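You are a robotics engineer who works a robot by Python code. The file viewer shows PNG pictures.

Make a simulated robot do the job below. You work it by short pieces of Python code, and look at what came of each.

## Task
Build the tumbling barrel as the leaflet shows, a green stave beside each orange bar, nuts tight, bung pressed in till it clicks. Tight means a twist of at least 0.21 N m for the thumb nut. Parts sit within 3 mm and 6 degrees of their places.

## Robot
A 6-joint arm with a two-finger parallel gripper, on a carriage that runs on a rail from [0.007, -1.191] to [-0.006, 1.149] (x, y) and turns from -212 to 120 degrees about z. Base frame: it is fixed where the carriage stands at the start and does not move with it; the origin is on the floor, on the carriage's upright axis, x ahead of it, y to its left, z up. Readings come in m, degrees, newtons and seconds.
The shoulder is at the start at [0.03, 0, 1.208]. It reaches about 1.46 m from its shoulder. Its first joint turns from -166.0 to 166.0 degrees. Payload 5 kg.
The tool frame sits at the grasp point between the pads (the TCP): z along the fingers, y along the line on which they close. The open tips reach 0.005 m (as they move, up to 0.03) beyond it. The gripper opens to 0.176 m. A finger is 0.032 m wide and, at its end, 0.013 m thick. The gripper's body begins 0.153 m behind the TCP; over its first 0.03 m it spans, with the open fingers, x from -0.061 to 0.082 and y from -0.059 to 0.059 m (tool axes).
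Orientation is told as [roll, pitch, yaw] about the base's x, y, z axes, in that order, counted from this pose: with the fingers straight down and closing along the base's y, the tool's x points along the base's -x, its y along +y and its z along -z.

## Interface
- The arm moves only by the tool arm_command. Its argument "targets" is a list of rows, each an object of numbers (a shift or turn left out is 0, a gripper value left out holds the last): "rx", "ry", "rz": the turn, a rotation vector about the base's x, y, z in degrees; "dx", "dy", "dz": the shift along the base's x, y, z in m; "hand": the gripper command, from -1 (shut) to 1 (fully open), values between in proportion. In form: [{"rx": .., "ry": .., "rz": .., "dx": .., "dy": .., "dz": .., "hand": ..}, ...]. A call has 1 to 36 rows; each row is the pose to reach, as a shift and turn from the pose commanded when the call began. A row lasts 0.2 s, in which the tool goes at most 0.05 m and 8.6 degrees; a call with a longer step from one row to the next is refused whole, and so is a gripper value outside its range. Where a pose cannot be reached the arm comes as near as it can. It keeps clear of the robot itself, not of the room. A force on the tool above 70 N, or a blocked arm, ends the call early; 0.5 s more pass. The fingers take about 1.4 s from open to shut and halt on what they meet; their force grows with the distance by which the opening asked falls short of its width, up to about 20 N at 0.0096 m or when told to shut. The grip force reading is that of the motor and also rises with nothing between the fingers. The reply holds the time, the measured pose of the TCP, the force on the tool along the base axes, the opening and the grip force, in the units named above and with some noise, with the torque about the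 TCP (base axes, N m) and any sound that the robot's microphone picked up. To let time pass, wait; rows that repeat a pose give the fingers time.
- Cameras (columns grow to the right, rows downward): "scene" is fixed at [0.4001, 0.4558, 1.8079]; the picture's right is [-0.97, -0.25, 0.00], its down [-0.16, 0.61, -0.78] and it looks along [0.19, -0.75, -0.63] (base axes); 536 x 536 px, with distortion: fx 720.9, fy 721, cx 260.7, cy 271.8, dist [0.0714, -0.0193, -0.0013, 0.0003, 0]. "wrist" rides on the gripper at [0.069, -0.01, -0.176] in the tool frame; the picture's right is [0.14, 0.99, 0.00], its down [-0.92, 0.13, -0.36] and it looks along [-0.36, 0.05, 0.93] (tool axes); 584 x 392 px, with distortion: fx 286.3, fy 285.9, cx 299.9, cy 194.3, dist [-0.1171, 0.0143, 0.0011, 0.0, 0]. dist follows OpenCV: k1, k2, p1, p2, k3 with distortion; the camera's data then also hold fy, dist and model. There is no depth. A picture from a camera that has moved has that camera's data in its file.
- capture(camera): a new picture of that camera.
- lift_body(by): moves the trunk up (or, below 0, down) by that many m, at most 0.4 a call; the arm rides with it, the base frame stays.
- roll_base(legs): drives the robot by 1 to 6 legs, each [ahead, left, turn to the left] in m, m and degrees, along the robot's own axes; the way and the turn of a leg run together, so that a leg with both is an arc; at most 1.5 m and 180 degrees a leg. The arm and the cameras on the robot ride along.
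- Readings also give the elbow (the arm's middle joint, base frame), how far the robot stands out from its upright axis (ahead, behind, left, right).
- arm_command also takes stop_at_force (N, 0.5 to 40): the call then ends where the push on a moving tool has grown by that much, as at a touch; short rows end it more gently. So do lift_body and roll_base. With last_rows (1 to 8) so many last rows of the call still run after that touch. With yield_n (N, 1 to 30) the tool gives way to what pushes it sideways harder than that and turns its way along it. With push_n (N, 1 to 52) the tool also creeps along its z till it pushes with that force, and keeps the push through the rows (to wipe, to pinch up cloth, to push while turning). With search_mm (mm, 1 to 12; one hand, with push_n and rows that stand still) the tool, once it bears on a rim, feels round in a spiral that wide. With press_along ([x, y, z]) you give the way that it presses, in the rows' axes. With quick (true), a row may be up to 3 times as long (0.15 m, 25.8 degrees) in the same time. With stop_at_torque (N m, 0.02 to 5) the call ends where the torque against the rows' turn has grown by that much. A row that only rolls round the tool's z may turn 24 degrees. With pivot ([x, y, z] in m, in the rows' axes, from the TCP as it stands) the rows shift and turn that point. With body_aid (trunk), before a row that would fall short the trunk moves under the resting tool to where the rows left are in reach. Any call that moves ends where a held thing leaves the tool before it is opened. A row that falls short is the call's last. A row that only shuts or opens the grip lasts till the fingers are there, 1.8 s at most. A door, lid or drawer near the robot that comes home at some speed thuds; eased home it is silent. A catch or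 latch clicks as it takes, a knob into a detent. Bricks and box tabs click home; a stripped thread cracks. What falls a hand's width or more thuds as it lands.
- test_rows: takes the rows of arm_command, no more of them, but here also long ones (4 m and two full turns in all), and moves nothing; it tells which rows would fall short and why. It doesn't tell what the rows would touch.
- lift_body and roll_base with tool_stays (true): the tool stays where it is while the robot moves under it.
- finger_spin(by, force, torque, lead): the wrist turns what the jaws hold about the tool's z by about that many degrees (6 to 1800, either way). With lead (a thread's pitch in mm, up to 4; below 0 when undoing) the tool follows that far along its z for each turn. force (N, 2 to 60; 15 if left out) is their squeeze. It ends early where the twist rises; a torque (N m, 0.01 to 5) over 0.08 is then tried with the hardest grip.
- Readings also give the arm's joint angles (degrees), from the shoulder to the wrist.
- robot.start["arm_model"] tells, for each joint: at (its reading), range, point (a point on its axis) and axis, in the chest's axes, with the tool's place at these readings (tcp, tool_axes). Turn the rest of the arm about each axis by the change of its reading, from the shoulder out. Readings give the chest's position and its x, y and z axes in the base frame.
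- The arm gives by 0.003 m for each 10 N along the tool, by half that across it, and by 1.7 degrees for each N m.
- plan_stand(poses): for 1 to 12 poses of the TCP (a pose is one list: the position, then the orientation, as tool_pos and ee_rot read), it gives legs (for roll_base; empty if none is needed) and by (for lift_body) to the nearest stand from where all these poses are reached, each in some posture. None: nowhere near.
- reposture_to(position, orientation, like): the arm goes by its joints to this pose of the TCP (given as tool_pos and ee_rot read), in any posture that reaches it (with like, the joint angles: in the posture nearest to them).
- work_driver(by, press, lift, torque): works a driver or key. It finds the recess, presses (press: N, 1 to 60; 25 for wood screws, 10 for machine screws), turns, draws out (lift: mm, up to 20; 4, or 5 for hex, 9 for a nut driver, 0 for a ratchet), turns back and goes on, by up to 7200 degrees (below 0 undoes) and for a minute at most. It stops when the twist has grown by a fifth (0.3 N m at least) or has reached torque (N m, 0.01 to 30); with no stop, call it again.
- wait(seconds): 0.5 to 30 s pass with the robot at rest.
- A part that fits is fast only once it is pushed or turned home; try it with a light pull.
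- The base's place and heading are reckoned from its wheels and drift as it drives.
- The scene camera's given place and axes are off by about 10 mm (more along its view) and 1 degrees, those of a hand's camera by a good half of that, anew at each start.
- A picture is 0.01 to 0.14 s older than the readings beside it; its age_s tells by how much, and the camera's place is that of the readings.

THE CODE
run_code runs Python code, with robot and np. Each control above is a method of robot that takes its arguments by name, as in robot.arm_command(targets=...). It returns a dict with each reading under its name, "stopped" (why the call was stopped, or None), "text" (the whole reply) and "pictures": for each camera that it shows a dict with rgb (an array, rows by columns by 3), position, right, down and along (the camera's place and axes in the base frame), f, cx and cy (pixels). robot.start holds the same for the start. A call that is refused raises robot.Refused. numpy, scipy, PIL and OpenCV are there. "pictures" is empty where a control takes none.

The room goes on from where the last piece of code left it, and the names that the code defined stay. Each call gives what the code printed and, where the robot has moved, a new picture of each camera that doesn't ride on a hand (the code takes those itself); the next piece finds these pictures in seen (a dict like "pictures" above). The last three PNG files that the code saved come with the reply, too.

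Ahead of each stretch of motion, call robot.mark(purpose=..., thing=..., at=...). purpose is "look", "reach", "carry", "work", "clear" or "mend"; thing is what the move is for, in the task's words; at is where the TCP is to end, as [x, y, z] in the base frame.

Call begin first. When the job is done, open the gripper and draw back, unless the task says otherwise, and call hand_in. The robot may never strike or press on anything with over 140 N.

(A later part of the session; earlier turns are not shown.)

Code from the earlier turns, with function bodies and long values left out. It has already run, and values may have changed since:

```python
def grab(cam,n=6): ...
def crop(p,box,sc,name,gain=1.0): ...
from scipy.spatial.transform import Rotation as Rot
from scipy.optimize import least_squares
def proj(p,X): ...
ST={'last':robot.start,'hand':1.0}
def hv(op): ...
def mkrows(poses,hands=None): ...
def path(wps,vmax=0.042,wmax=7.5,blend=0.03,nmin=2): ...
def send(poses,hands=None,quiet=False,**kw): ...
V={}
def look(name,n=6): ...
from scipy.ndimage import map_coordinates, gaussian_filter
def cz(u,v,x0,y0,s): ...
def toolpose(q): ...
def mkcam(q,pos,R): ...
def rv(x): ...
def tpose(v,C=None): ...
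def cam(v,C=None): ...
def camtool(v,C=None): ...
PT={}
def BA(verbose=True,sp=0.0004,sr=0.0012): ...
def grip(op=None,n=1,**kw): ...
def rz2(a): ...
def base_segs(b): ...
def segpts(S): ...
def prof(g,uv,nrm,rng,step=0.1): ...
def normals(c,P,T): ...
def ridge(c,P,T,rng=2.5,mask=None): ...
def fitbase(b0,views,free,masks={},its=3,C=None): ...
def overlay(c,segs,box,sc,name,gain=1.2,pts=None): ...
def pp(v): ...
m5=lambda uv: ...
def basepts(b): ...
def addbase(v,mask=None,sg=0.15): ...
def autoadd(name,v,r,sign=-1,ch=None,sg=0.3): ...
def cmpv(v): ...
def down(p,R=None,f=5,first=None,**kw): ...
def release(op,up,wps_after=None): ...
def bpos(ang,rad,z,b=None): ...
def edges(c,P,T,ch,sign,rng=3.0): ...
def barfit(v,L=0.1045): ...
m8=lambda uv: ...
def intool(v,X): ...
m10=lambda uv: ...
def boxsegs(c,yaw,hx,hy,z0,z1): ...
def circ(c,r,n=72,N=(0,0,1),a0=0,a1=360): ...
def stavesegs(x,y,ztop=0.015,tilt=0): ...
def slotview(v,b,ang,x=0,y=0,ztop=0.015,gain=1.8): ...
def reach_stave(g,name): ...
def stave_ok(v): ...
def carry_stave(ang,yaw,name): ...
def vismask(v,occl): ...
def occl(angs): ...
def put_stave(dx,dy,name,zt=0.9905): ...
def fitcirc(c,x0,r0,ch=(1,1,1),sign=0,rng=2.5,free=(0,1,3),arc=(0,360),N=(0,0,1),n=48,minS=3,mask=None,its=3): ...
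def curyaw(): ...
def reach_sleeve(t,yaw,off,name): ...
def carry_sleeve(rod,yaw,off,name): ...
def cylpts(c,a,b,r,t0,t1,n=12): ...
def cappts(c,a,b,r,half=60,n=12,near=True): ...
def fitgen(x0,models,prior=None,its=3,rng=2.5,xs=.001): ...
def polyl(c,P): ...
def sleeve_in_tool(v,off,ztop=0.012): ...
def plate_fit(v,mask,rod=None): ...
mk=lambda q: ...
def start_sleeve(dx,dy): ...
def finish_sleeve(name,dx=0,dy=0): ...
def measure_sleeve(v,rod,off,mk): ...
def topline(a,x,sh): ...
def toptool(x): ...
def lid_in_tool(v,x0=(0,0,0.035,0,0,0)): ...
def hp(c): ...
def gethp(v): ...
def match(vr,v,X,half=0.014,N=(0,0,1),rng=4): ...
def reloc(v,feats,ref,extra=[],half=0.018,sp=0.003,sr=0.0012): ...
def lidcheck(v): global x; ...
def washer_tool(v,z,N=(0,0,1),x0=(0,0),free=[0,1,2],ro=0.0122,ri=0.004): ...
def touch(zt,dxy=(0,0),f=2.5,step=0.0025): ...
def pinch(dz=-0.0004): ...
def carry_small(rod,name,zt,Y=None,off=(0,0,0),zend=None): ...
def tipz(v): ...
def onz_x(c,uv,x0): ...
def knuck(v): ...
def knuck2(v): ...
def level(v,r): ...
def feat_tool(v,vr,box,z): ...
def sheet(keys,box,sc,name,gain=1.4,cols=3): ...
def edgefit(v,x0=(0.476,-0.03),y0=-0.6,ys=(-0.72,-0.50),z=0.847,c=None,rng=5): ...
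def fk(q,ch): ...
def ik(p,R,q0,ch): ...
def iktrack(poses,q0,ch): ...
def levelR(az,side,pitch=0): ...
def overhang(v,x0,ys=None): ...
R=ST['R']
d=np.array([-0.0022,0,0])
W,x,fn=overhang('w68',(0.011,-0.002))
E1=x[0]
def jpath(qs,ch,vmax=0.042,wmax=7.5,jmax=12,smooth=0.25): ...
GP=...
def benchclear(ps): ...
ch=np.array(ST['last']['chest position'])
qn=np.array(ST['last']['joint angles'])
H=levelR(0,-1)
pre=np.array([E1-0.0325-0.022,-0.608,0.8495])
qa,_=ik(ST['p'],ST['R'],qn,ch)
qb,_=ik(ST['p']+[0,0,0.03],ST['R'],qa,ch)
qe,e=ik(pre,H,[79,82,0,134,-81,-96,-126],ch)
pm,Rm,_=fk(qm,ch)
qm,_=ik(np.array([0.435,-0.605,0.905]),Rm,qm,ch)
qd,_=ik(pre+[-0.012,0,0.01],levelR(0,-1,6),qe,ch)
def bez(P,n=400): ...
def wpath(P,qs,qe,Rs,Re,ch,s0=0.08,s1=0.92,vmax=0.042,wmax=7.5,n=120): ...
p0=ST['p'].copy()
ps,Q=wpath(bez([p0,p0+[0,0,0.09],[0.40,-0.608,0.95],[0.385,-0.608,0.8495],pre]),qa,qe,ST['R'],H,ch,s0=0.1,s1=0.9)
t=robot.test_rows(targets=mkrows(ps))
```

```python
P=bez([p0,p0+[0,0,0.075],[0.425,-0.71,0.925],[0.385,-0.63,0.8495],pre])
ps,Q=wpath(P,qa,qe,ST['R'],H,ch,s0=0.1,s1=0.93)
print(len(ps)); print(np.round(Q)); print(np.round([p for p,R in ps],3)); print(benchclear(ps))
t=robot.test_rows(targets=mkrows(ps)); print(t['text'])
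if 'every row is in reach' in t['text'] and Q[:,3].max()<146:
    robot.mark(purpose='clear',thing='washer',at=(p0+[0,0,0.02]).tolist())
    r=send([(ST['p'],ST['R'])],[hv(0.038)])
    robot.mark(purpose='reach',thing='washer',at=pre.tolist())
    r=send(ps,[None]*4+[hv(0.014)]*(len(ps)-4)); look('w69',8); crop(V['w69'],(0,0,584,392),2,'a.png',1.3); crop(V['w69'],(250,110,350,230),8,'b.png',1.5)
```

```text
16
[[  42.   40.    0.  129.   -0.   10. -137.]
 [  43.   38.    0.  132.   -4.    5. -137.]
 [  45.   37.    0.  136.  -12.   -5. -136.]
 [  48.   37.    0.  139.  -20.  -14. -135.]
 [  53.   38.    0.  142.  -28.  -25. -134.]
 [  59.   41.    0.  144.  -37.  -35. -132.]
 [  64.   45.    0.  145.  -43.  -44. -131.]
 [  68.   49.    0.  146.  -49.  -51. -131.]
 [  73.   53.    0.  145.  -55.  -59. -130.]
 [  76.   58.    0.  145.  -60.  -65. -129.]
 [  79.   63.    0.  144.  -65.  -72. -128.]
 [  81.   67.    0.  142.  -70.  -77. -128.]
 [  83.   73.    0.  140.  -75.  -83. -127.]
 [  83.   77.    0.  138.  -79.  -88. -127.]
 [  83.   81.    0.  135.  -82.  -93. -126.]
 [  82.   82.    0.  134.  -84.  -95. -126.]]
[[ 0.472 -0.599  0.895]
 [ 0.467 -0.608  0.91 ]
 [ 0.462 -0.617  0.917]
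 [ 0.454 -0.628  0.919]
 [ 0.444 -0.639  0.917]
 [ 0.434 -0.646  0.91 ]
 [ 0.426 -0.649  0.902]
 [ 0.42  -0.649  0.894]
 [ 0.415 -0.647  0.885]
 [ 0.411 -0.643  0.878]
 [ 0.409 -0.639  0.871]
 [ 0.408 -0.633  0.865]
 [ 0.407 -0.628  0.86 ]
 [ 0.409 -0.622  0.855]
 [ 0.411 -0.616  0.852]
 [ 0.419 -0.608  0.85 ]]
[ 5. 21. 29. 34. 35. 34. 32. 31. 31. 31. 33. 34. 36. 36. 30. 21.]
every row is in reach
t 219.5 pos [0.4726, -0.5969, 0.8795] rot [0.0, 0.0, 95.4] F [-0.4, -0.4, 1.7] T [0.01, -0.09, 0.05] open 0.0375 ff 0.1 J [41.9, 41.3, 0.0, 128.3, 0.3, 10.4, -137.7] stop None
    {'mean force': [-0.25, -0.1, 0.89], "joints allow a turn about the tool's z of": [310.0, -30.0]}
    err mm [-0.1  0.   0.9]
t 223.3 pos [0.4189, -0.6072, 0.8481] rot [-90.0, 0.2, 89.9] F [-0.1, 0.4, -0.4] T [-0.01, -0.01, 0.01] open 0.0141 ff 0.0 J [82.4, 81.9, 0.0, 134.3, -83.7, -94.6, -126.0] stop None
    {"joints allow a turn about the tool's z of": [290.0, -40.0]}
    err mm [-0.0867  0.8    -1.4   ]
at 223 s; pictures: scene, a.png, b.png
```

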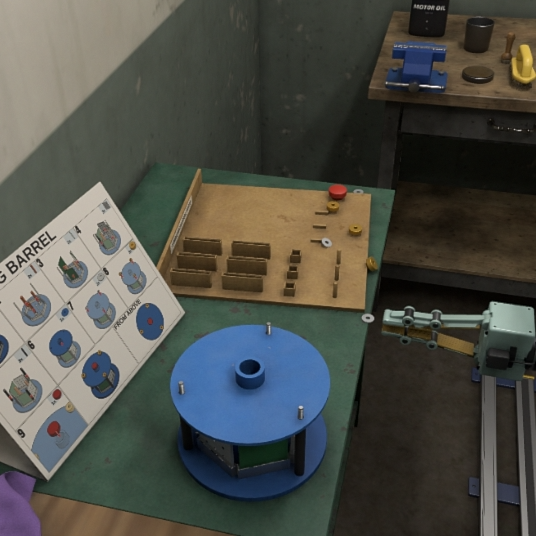

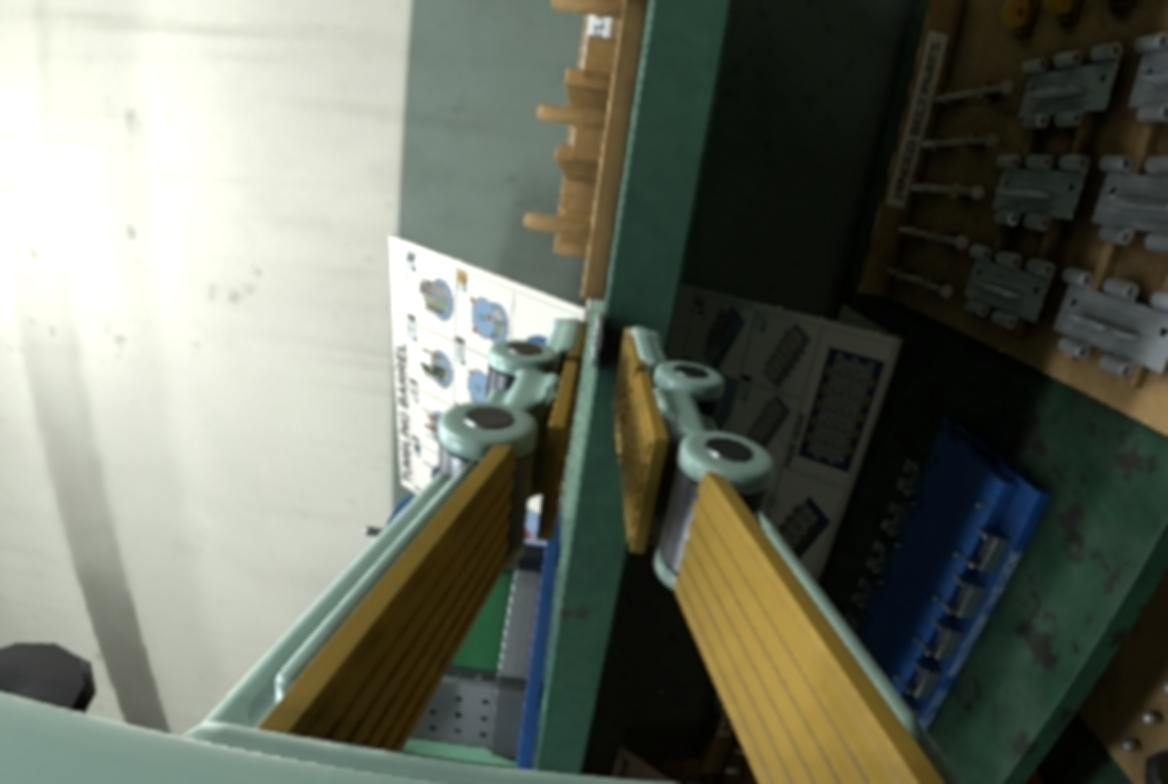

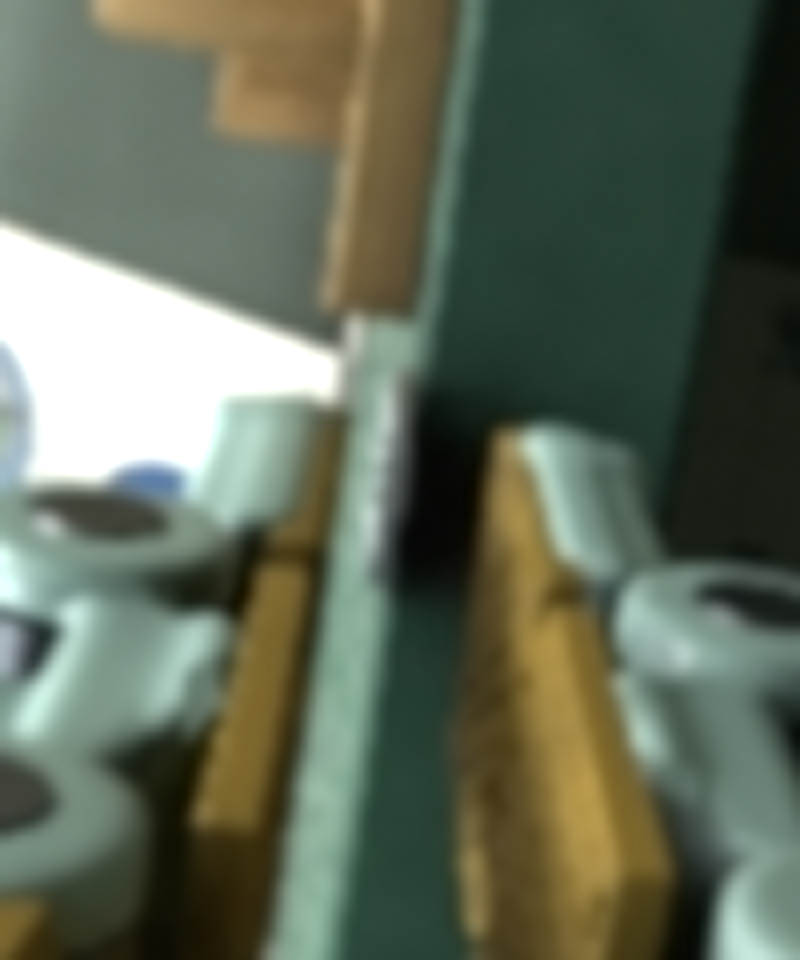

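```python
def edgez(v,ys,x0=0.4735):
    c=cam(v)
    def fn(x):
        yy=np.linspace(ys[0],ys[1],80); ym=np.mean(ys); P=np.c_[np.full(80,x0),yy,x[0]+x[1]*(yy-ym)]; return P,np.tile([0,1.,0],(80,1))
    x,e,n=fitgen(np.array([0.847,0.]),[(c,fn,(1,1,1),0,25)],rng=3,its=4); return x,e,n,fn
x,e,n,fn=edgez('w69',(-0.60,-0.50)); print(x,e,n, tpose('w69')[0])
Wg=np.array([0.4757,-0.6085,x[0]+0.002])
overlay(cam('w69'),[fn(x)[0],circ(Wg,0.012)[0]],(270,135,330,205),14,'a.png',1.3)
crop(V['w69'],(270,135,330,205),14,'b.png',1.3)
print(intool('w69',Wg))
```

```text
[ 0.848  -0.0006] 0.1 [78] [ 0.4187 -0.6064  0.8478]
[ 0.002  -0.0022  0.057 ]
at 223 s; pictures: a.png, b.png
```

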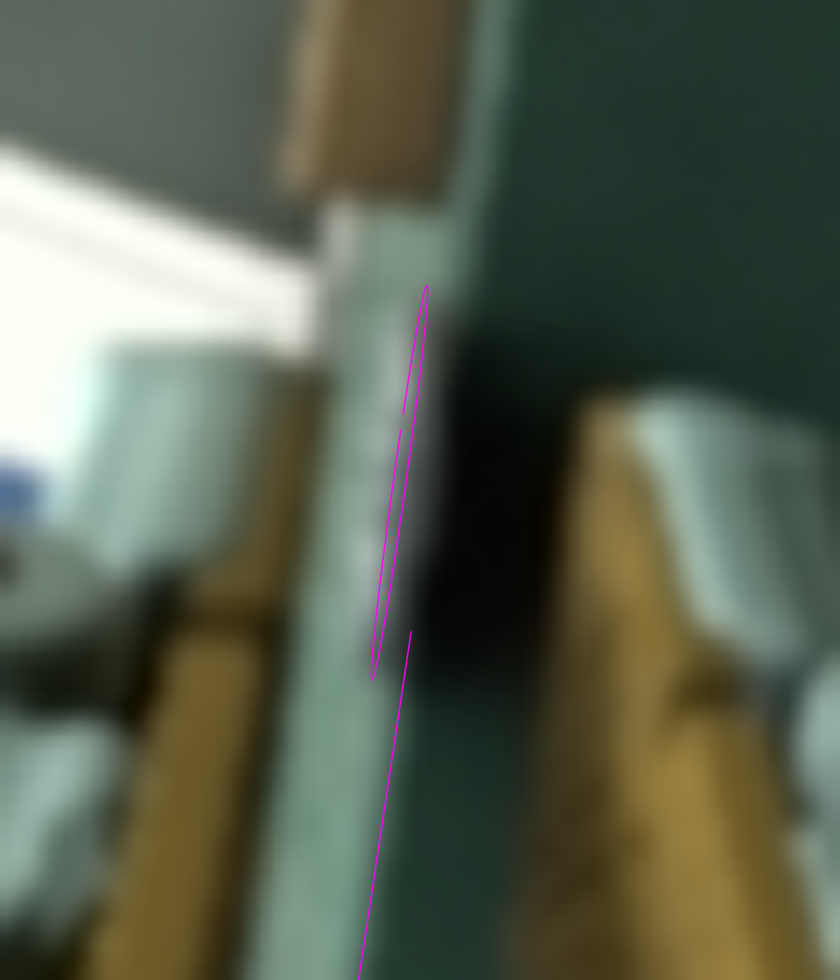

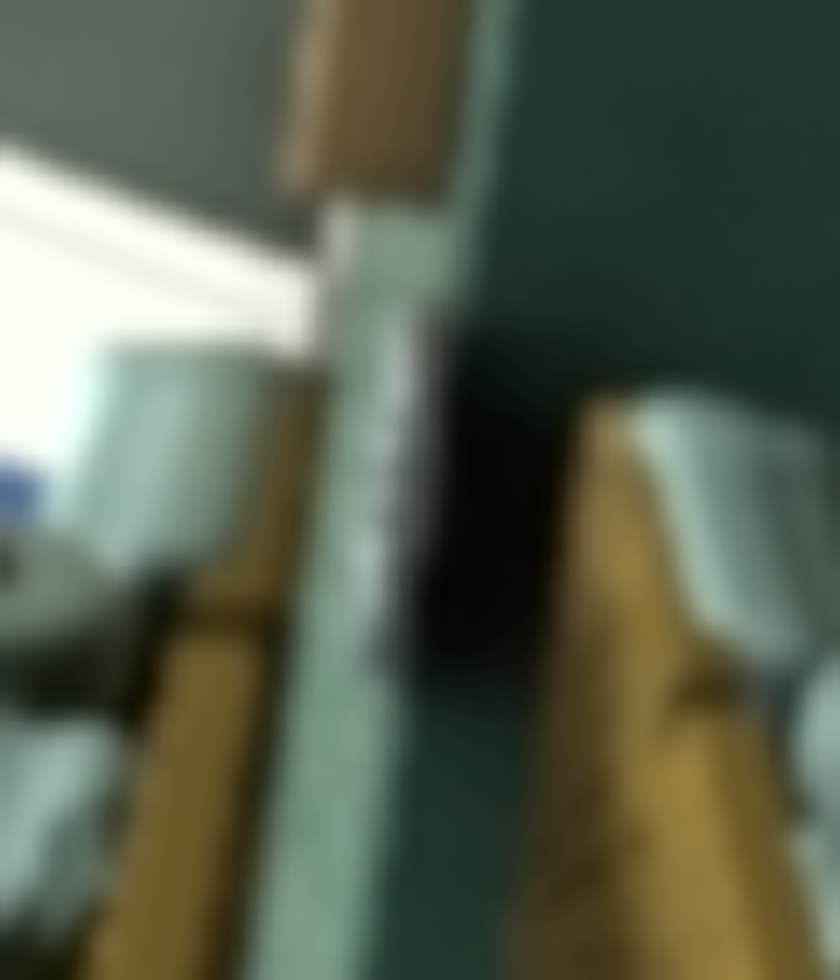

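```python
R=ST['R']; p0=ST['p'].copy(); d=np.array([0.0212,-0.0005,0.0015])
robot.mark(purpose='reach',thing='washer',at=(p0+d).tolist())
r=send([(p0+d*np.array([a,b,b]),R) for a,b in [(0.2,0.5),(0.45,1),(0.7,1),(0.88,1),(1,1)]],stop_at_force=4); look('w70',8)
x,e,n,fn=edgez('w70',(-0.59,-0.50)); print(x,e,n, tpose('w70')[0])
Wg=np.array([0.4757,-0.6078,x[0]+0.002]); print(intool('w70',Wg))
overlay(cam('w70'),[fn(x)[0],circ(Wg,0.012)[0]],(270,135,330,205),14,'a.png',1.5)
crop(V['w70'],(270,135,330,205),14,'b.png',1.5)
s=grab('scene',8); V['S70']=s; crop(s,(345,295,405,345),14,'c.png',1.2)
```

```text
t 224.7 pos [0.4401, -0.6086, 0.8499] rot [-89.9, 0.2, 90.0] F [1.1, -0.4, -0.2] T [0.0, 0.0, 0.07] open 0.0141 ff 0.0 J [79.6, 81.4, 0.0, 134.0, -81.3, -96.0, -125.0] stop None
    {"joints allow a turn about the tool's z of": [290.0, -40.0]}
    err mm [-0.0867 -0.1    -1.1   ]
[ 0.8491 -0.001 ] 0.1 [80] [ 0.4394 -0.6099  0.851 ]
[-0.0022 -0.0002  0.0363]
at 225 s; pictures: scene, a.png, b.png, c.png
```

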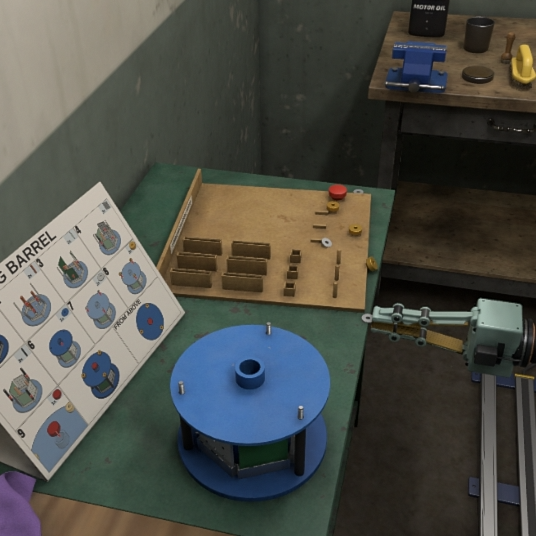

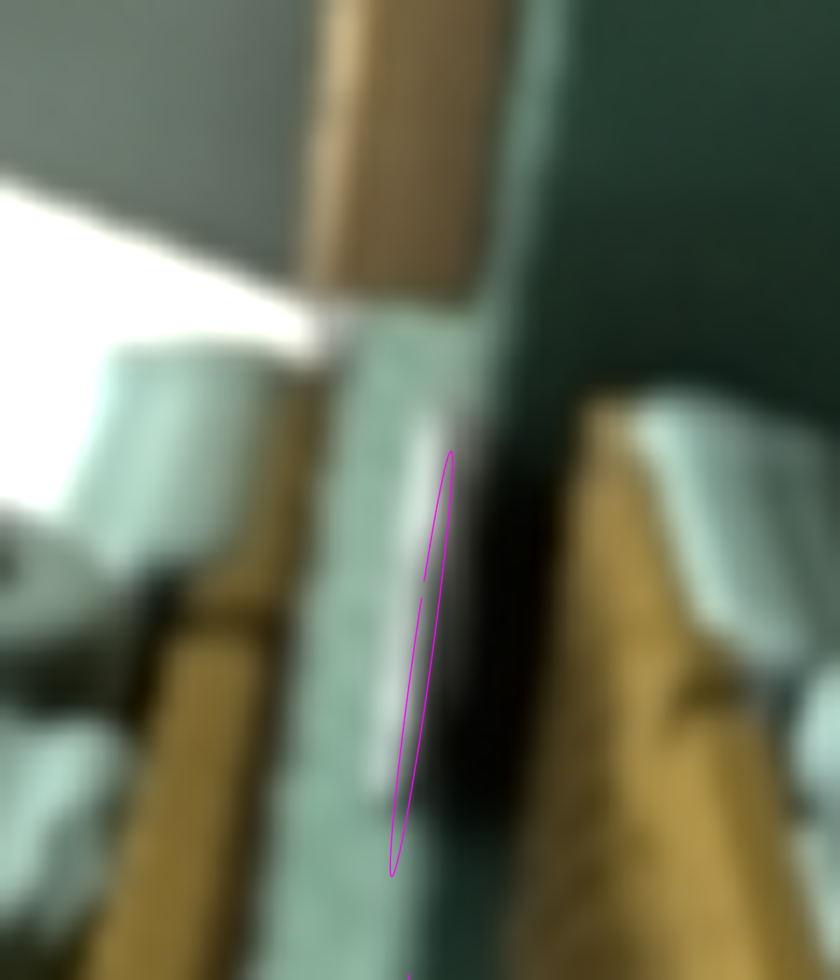

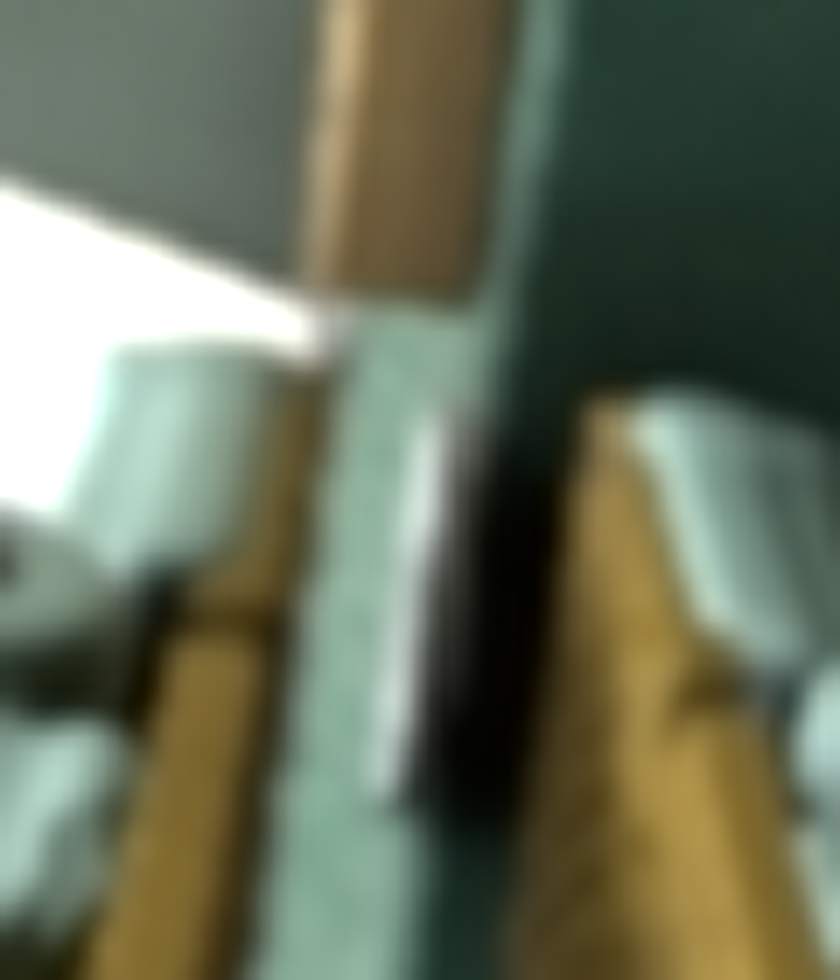

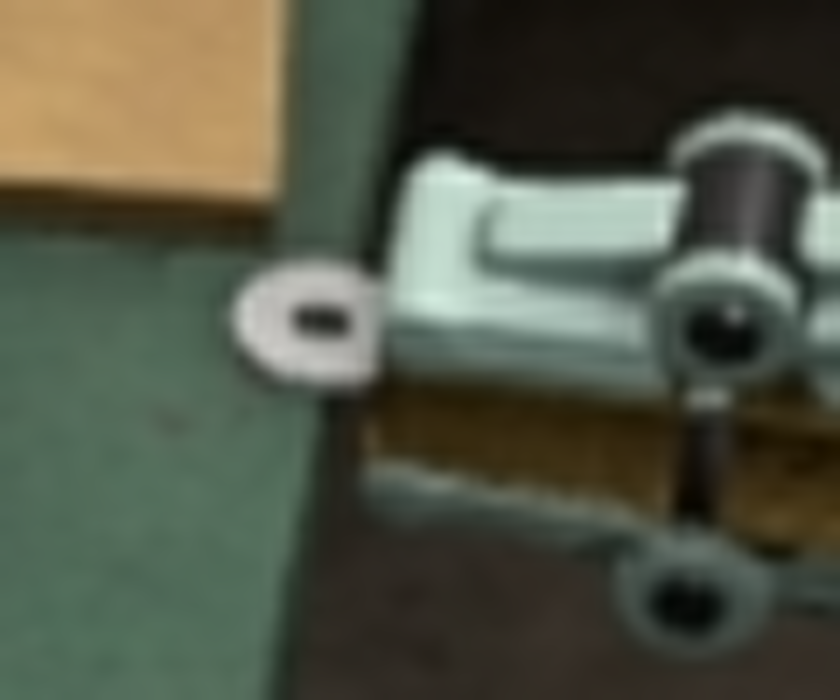

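```python
R=ST['R']; p0=ST['p'].copy()
r=send([(p0+[0.001*(i+1),0,0],R) for i in range(7)],stop_at_force=2.5); look('w71',8)
s=grab('scene',8); V['S71']=s; sheet(['S70','S71'],(345,295,405,345),14,'c.png',1.2,cols=2)
x,e,n,fn=edgez('w71',(-0.59,-0.50)); print(x,e,n, tpose('w71')[0])
crop(V['w71'],(270,135,330,205),14,'b.png',1.5)
```

```text
t 226.6 pos [0.4452, -0.6091, 0.8516] rot [-89.9, 0.2, 89.9] F [-0.6, -1.1, 0.5] T [-0.01, 0.02, 0.0] open 0.0134 ff 0.0 J [78.8, 81.4, 0.0, 133.8, -80.6, -96.5, -124.8] stop stopped in row 7: the force on the tool changed by as much as was asked; the commanded pose now lies on the row's line, as far along as the tool got
    {"joints allow a turn about the tool's z of": [290.0, -40.0], 'stopped in row 7': "the force on the tool changed by as much as was asked; the commanded pose now lies on the row's line, as far along as the tool got"}
    err mm [0. 0. 0.]
[ 0.8484 -0.0036] 0.15 [80] [ 0.4449 -0.6095  0.8494]
at 227 s; pictures: scene, c.png, b.png
```

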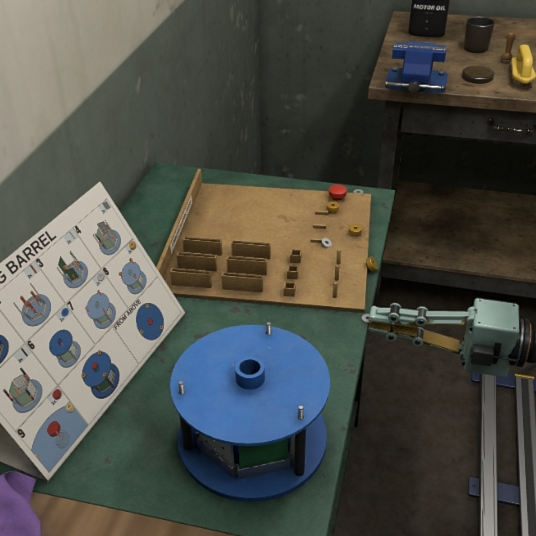

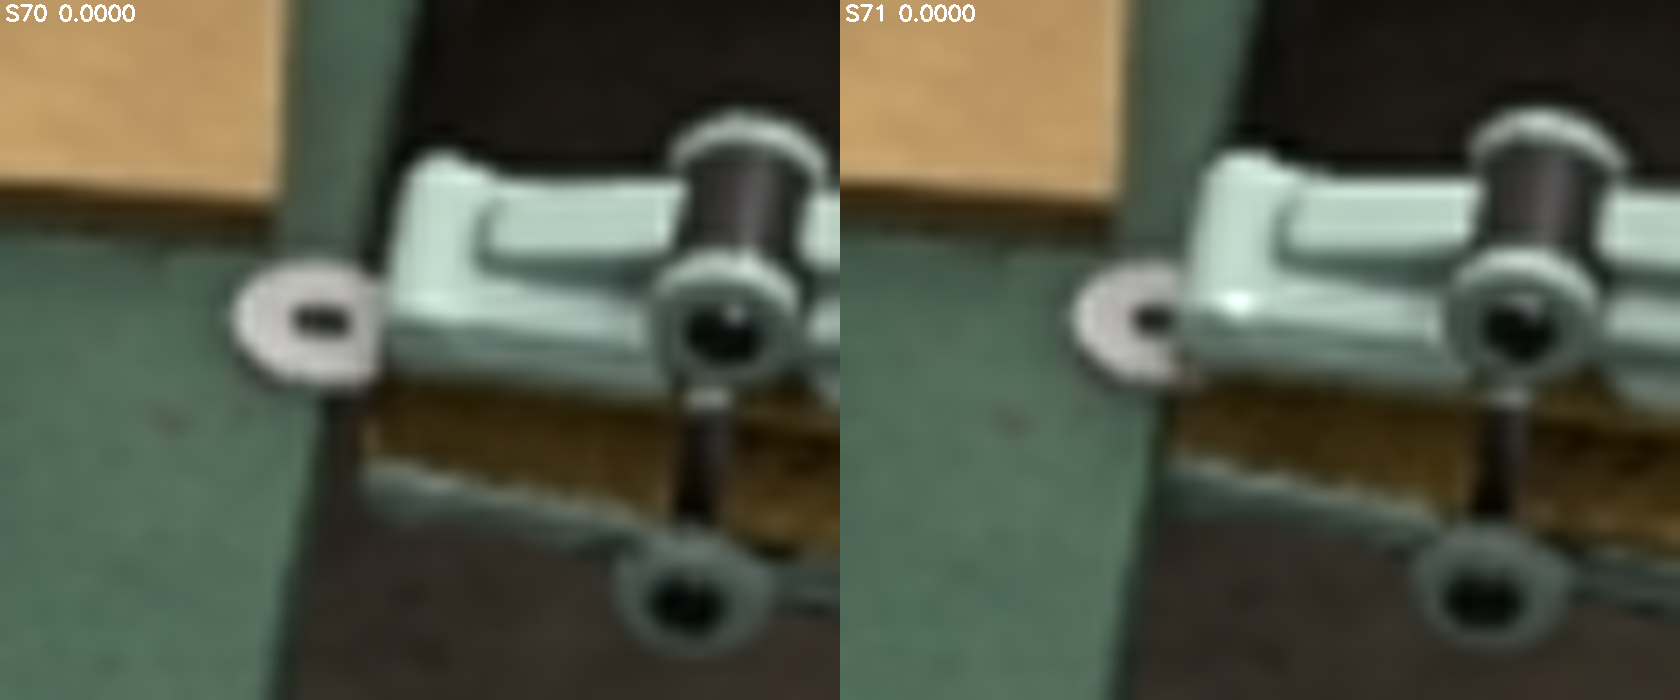

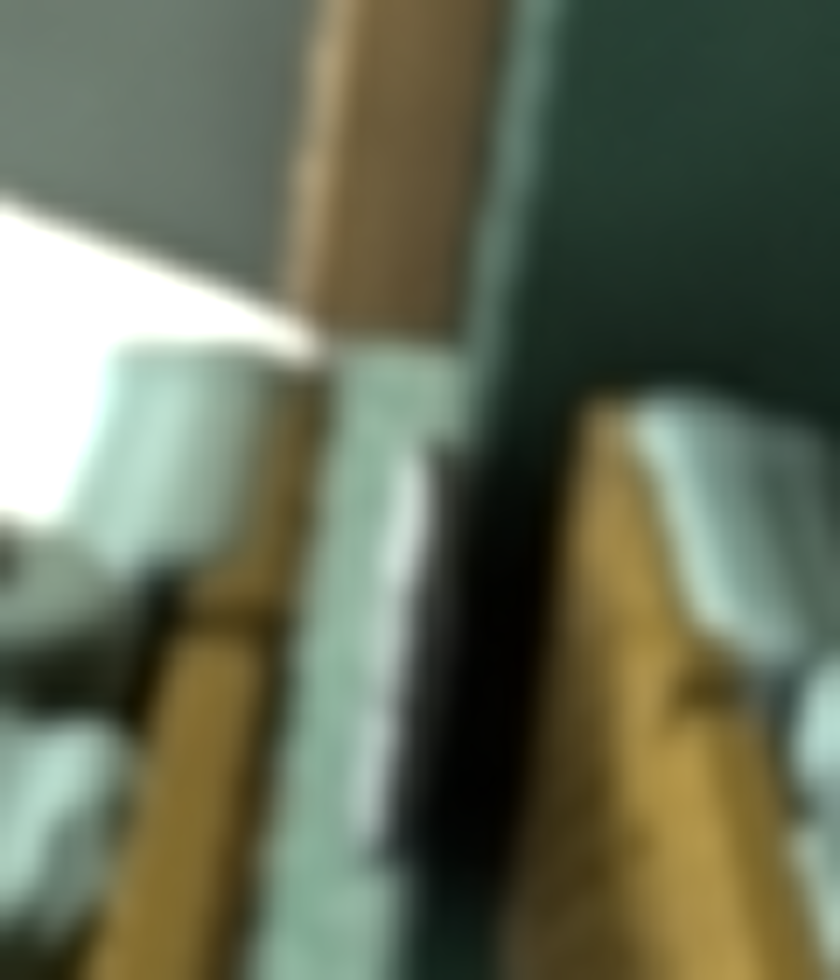

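```python
R=ST['R']; p0=np.array([0.4452,-0.6088,0.8508]); print(ST['p'])
p0=ST['p'].copy()
r=send([(p0+[-0.001,0,0],R),(p0+[-0.0019,0,0],R)]); look('w72',6)
x,e,n,fn=edgez('w72',(-0.59,-0.50)); print(x,e,n, tpose('w72')[0], 'bench below mid-plane',(tpose('w72')[0][2]-x[0])*1e3)
s=grab('scene',8); V['S72']=s; sheet(['S71','S72'],(345,295,405,345),14,'c.png',1.2,cols=2)
```

```text
[ 0.4452 -0.6091  0.8516]
t 227.4 pos [0.4433, -0.6085, 0.8505] rot [-89.9, 0.2, 89.9] F [-0.4, -0.1, -0.3] T [0.02, 0.01, 0.0] open 0.014 ff 0.1 J [79.1, 81.3, 0.0, 134.0, -80.8, -96.4, -125.0] stop None
    {"joints allow a turn about the tool's z of": [290.0, -40.0]}
    err mm [ 0.   0.6 -1.1]
[ 0.8494 -0.0032] 0.2 [80] [ 0.443  -0.6094  0.8514] bench below mid-plane 2.0161383532014687
at 227 s; pictures: scene, c.png
```

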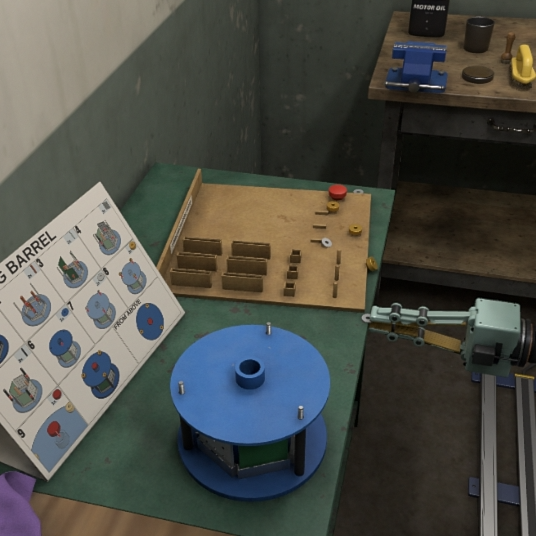

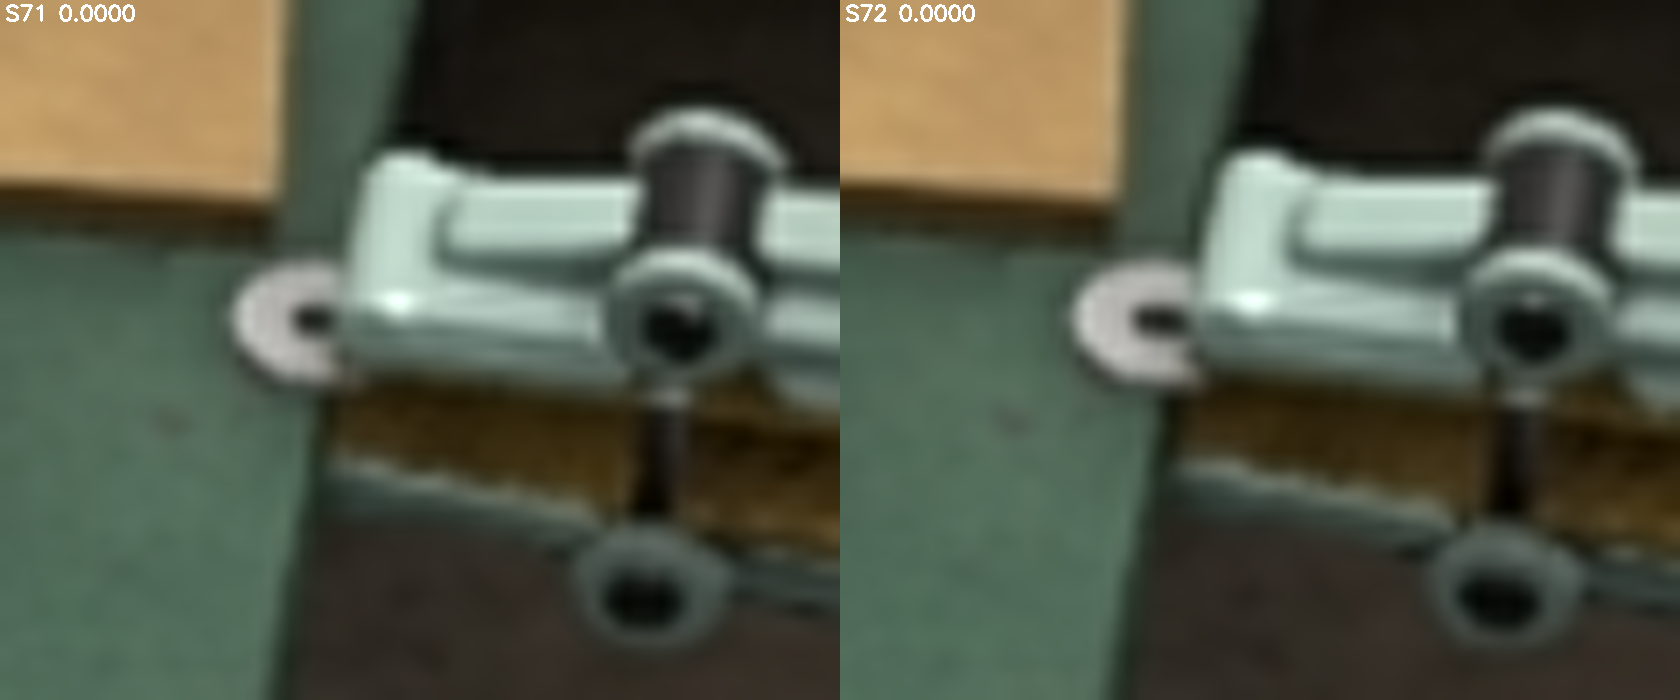

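```python
r=grip(); look('w73',8)
s=grab('scene',8); V['S73']=s; sheet(['S72','S73'],(345,295,405,345),14,'c.png',1.2,cols=2); crop(V['w73'],(270,135,330,205),14,'b.png',1.5)
```

```text
t 228.1 pos [0.4431, -0.6086, 0.8507] rot [-90.0, 0.2, 89.9] F [-0.8, 0.2, -0.7] T [0.02, -0.02, 0.0] open 0.0019 ff 12.8 J [79.1, 81.4, 0.0, 134.0, -80.9, -96.4, -125.0] stop None
    {'mean force': [-0.35, -0.15, 0.33], "joints allow a turn about the tool's z of": [290.0, -40.0]}
    err mm [-0.2  0.5 -0.9]
at 228 s; pictures: scene, c.png, b.png
```

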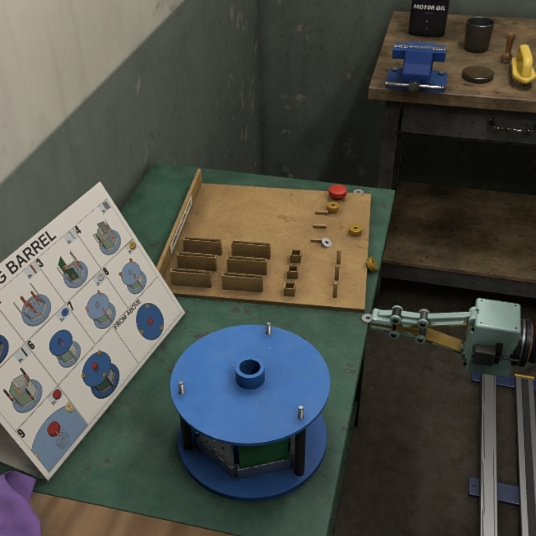

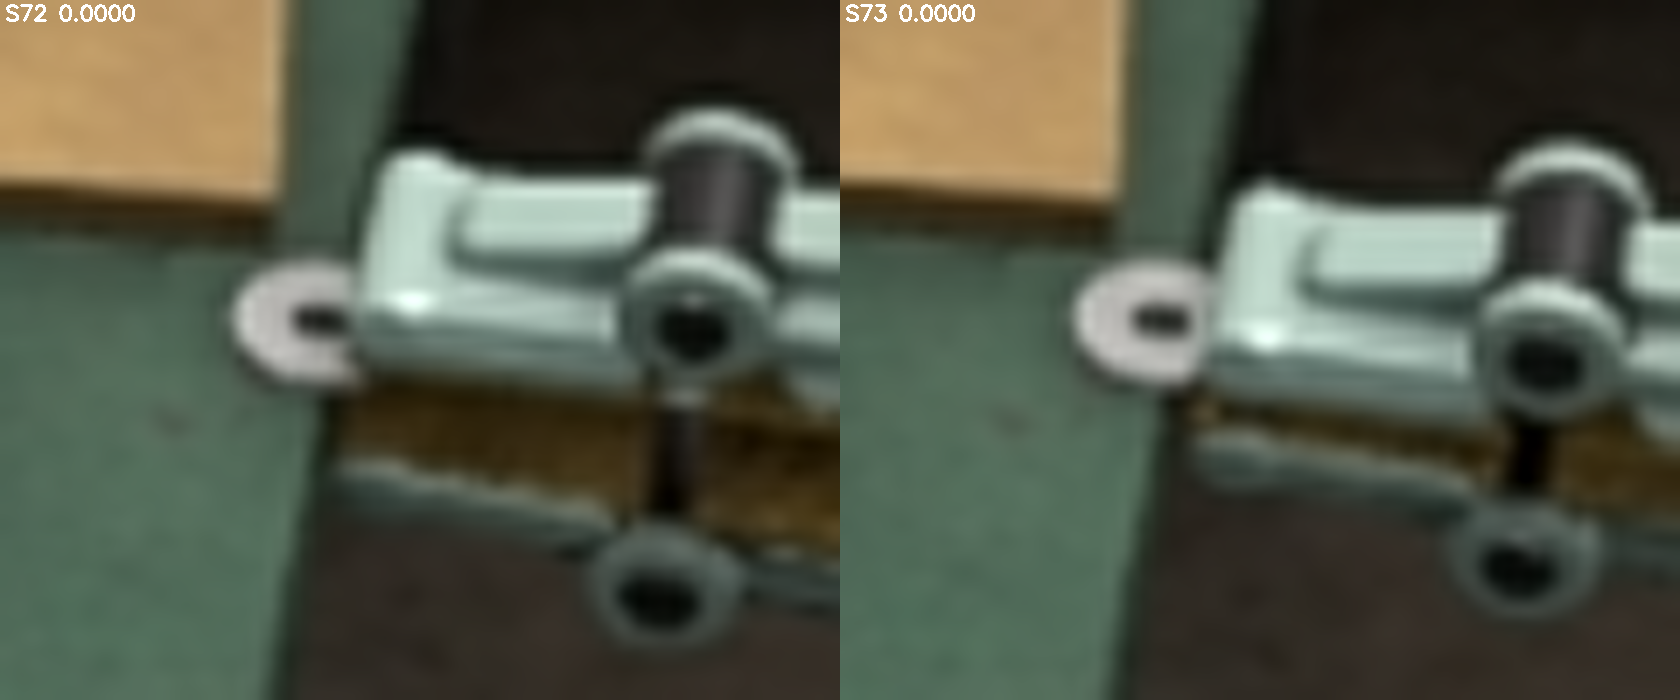

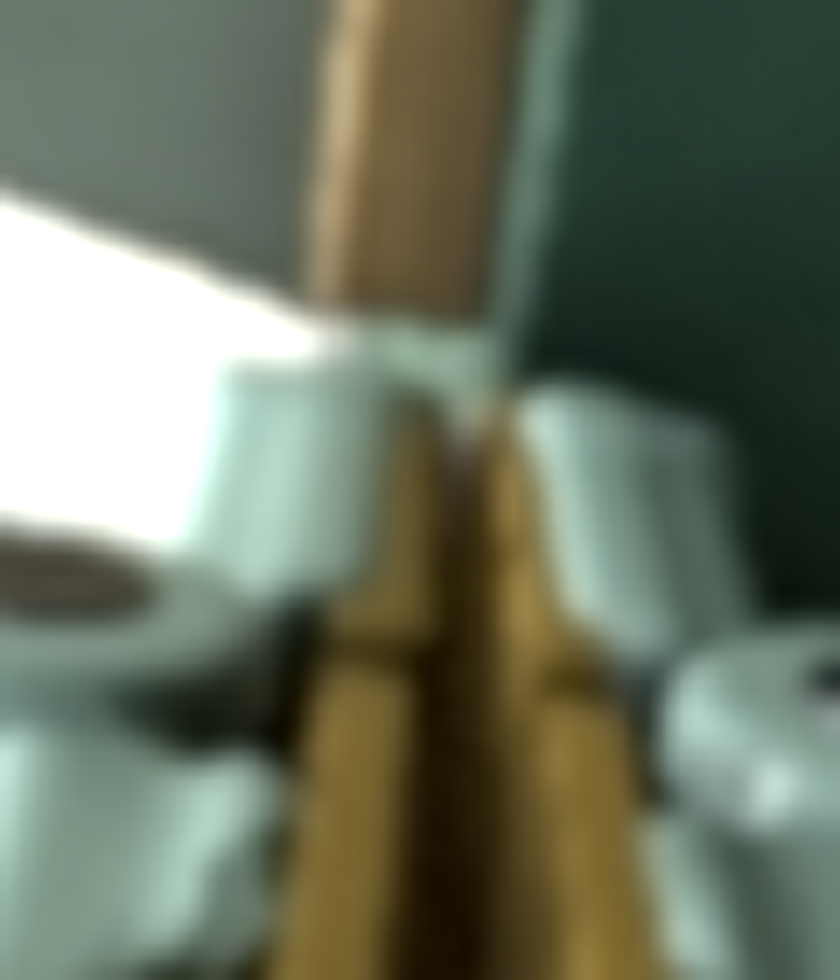

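```python
cS=cam('S73'); print(cS['position'])
def washer_scene(v,X0,mask=None,free=[0,1],ro=0.0121):
    c=cam(v); X0=np.array(X0,float)
    def full(y): x=X0.copy(); x[free]=y; return x
    m=(c,lambda y:circ(full(y),ro,48),(1,0.3,0.3),0,10)
    if mask: m=m+(mask,)
    y,e,n=fitgen(X0[free],[m],rng=2.0,its=4); return full(y),e,n
for v in ['S70','S73']:
    X,e,n=washer_scene(v,[0.4757,-0.608,0.8495],mask=lambda q:q[:,0]<369); print(v,X,e,n)
overlay(cam('S73'),[circ(X,0.012)[0],circ(X,0.0042)[0]],(350,300,390,335),20,'a.png',1.2)
ch=np.array(ST['last']['chest position']); qn=np.array(ST['last']['joint angles']); p0=ST['p'].copy(); H=ST['R']
OFF=np.array([0.0,0,0.0326])
for az in (70,80,88):
    H3=levelR(az,-1); t=np.r_[PT['rod3'][:2],1.0055+0.009]-H3@OFF
    wps=[(p0+[0,0,0.05],H),(np.array([0.50,-0.56,1.0]),levelR(az*0.45,-1)),(t-H3[:,2]*0.04+[0,0,0.02],H3),(t,H3)]
    ps=path(wps,blend=0.025); Q=iktrack(ps,qn,ch); print(az,len(ps),np.round(Q[-1]),np.round(Q.min(0)),np.round(Q.max(0)),robot.test_rows(targets=mkrows(ps))['text'])
crop(V['S73'],(245,305,295,350),16,'b.png',1.1); print(proj(cS,PT['rod3']),PT['rod3'])
```

```text
[0.4012 0.4416 1.7871]
S70 [ 0.4754 -0.608   0.8495] 0.01 [27]
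S73 [ 0.4753 -0.6082  0.8495] 0.01 [27]
70 14 [  49.   62.    0.  111. -119.  -93.  -84.] [  49.   60.    0.  109. -121.  -96. -125.] [ 79.  80.   0. 138. -81. -88. -81.] every row is in reach
80 15 [  46.   63.    0.  104. -125.  -98.  -79.] [  46.   61.    0.  101. -128. -100. -125.] [ 79.  80.   0. 138. -81. -88. -77.] every row is in reach
88 16 [  44.   64.    0.   98. -130. -102.  -77.] [  44.   62.    0.   95. -132. -105. -125.] [ 79.  80.   0. 138. -81. -88. -74.] every row is in reach
[[268.1752 323.1752]] [ 0.6151 -0.3833  1.0055]
at 228 s; pictures: scene, a.png, b.png
```

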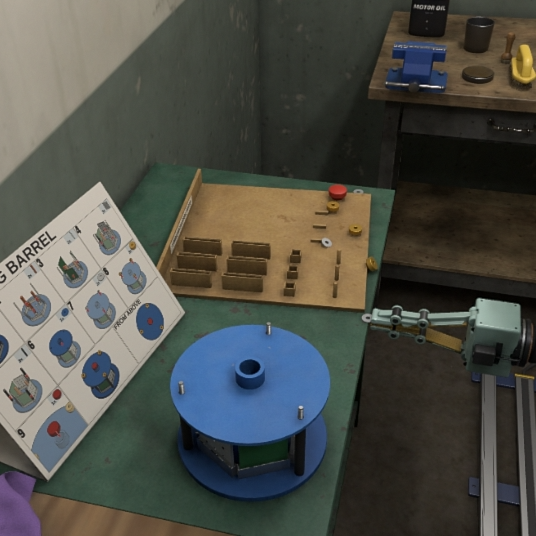

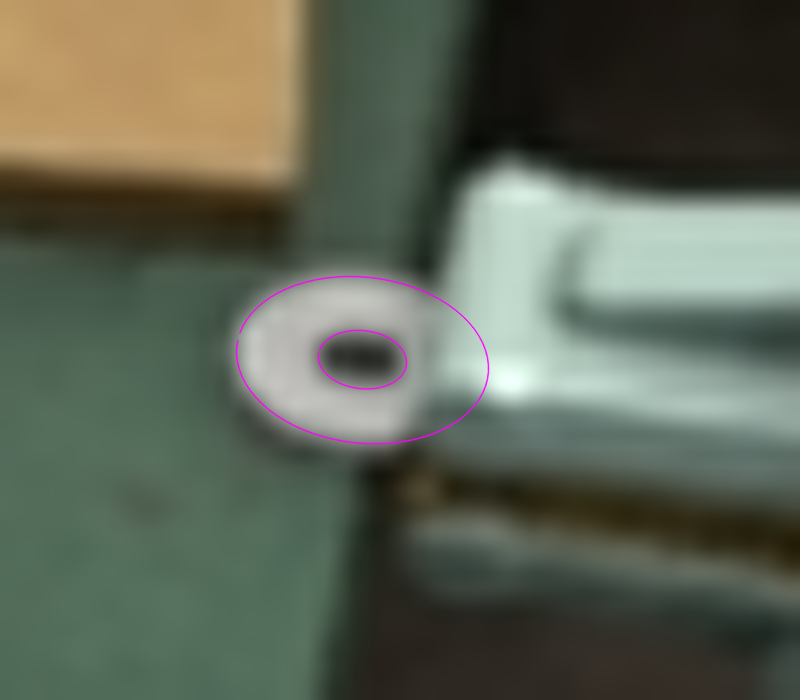

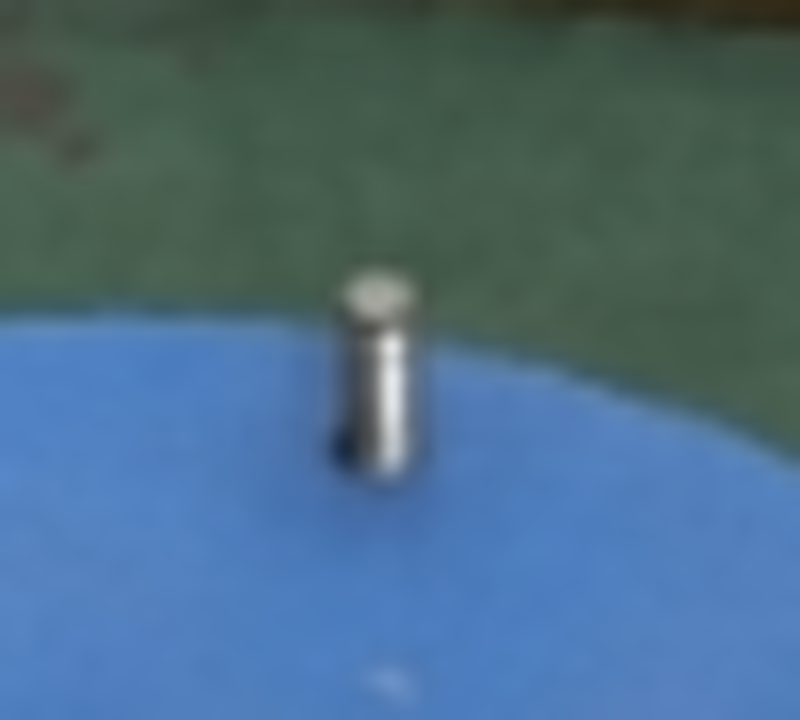

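```python
OFF=np.array([-0.0004,0,0.0323])
H3=levelR(80,-1); t=np.r_[PT['rod3'][:2],1.0055+0.009]-H3@OFF
robot.mark(purpose='carry',thing='washer',at=(t-[0,0,0.012]).tolist())
wps=[(p0+[0,0,0.035],H),(p0+[0.03,0.01,0.085],levelR(8,-1)),(np.array([0.53,-0.54,1.0]),levelR(42,-1)),(t-H3[:,2]*0.04+[0,0,0.02],H3),(t+[0,0,0.008],H3),(t,H3)]
ps=[(p0+[0,0,0.002],H)]+path(wps,blend=0.02); print(np.round([p for p,R in ps],3))
r=send(ps); look('w74',8); V['S74']=grab('scene',10)
crop(V['w74'],(0,0,584,392),2,'a.png',1.2); crop(V['S74'],(245,295,295,345),16,'b.png',1.1)
```

```text
[[ 0.443 -0.609  0.854]
 [ 0.443 -0.609  0.868]
 [ 0.451 -0.606  0.9  ]
 [ 0.471 -0.599  0.932]
 [ 0.484 -0.587  0.949]
 [ 0.497 -0.575  0.963]
 [ 0.509 -0.562  0.976]
 [ 0.521 -0.55   0.989]
 [ 0.533 -0.536  1.001]
 [ 0.547 -0.52   1.008]
 [ 0.561 -0.504  1.015]
 [ 0.575 -0.488  1.021]
 [ 0.588 -0.472  1.028]
 [ 0.601 -0.453  1.032]
 [ 0.608 -0.425  1.024]
 [ 0.61  -0.415  1.014]]
t 231.8 pos [0.6109, -0.4142, 1.0134] rot [-90.3, 0.1, 169.9] F [0.1, 0.0, -0.7] T [0.01, 0.01, -0.04] open 0.0019 ff 14.3 J [46.1, 63.2, 0.0, 103.6, -125.2, -97.9, -79.5] stop None
    {"joints allow a turn about the tool's z of": [250.0, -90.0]}
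    err mm [ 1.04    1.0156 -1.1   ]
at 232 s; pictures: scene, a.png, b.png
```

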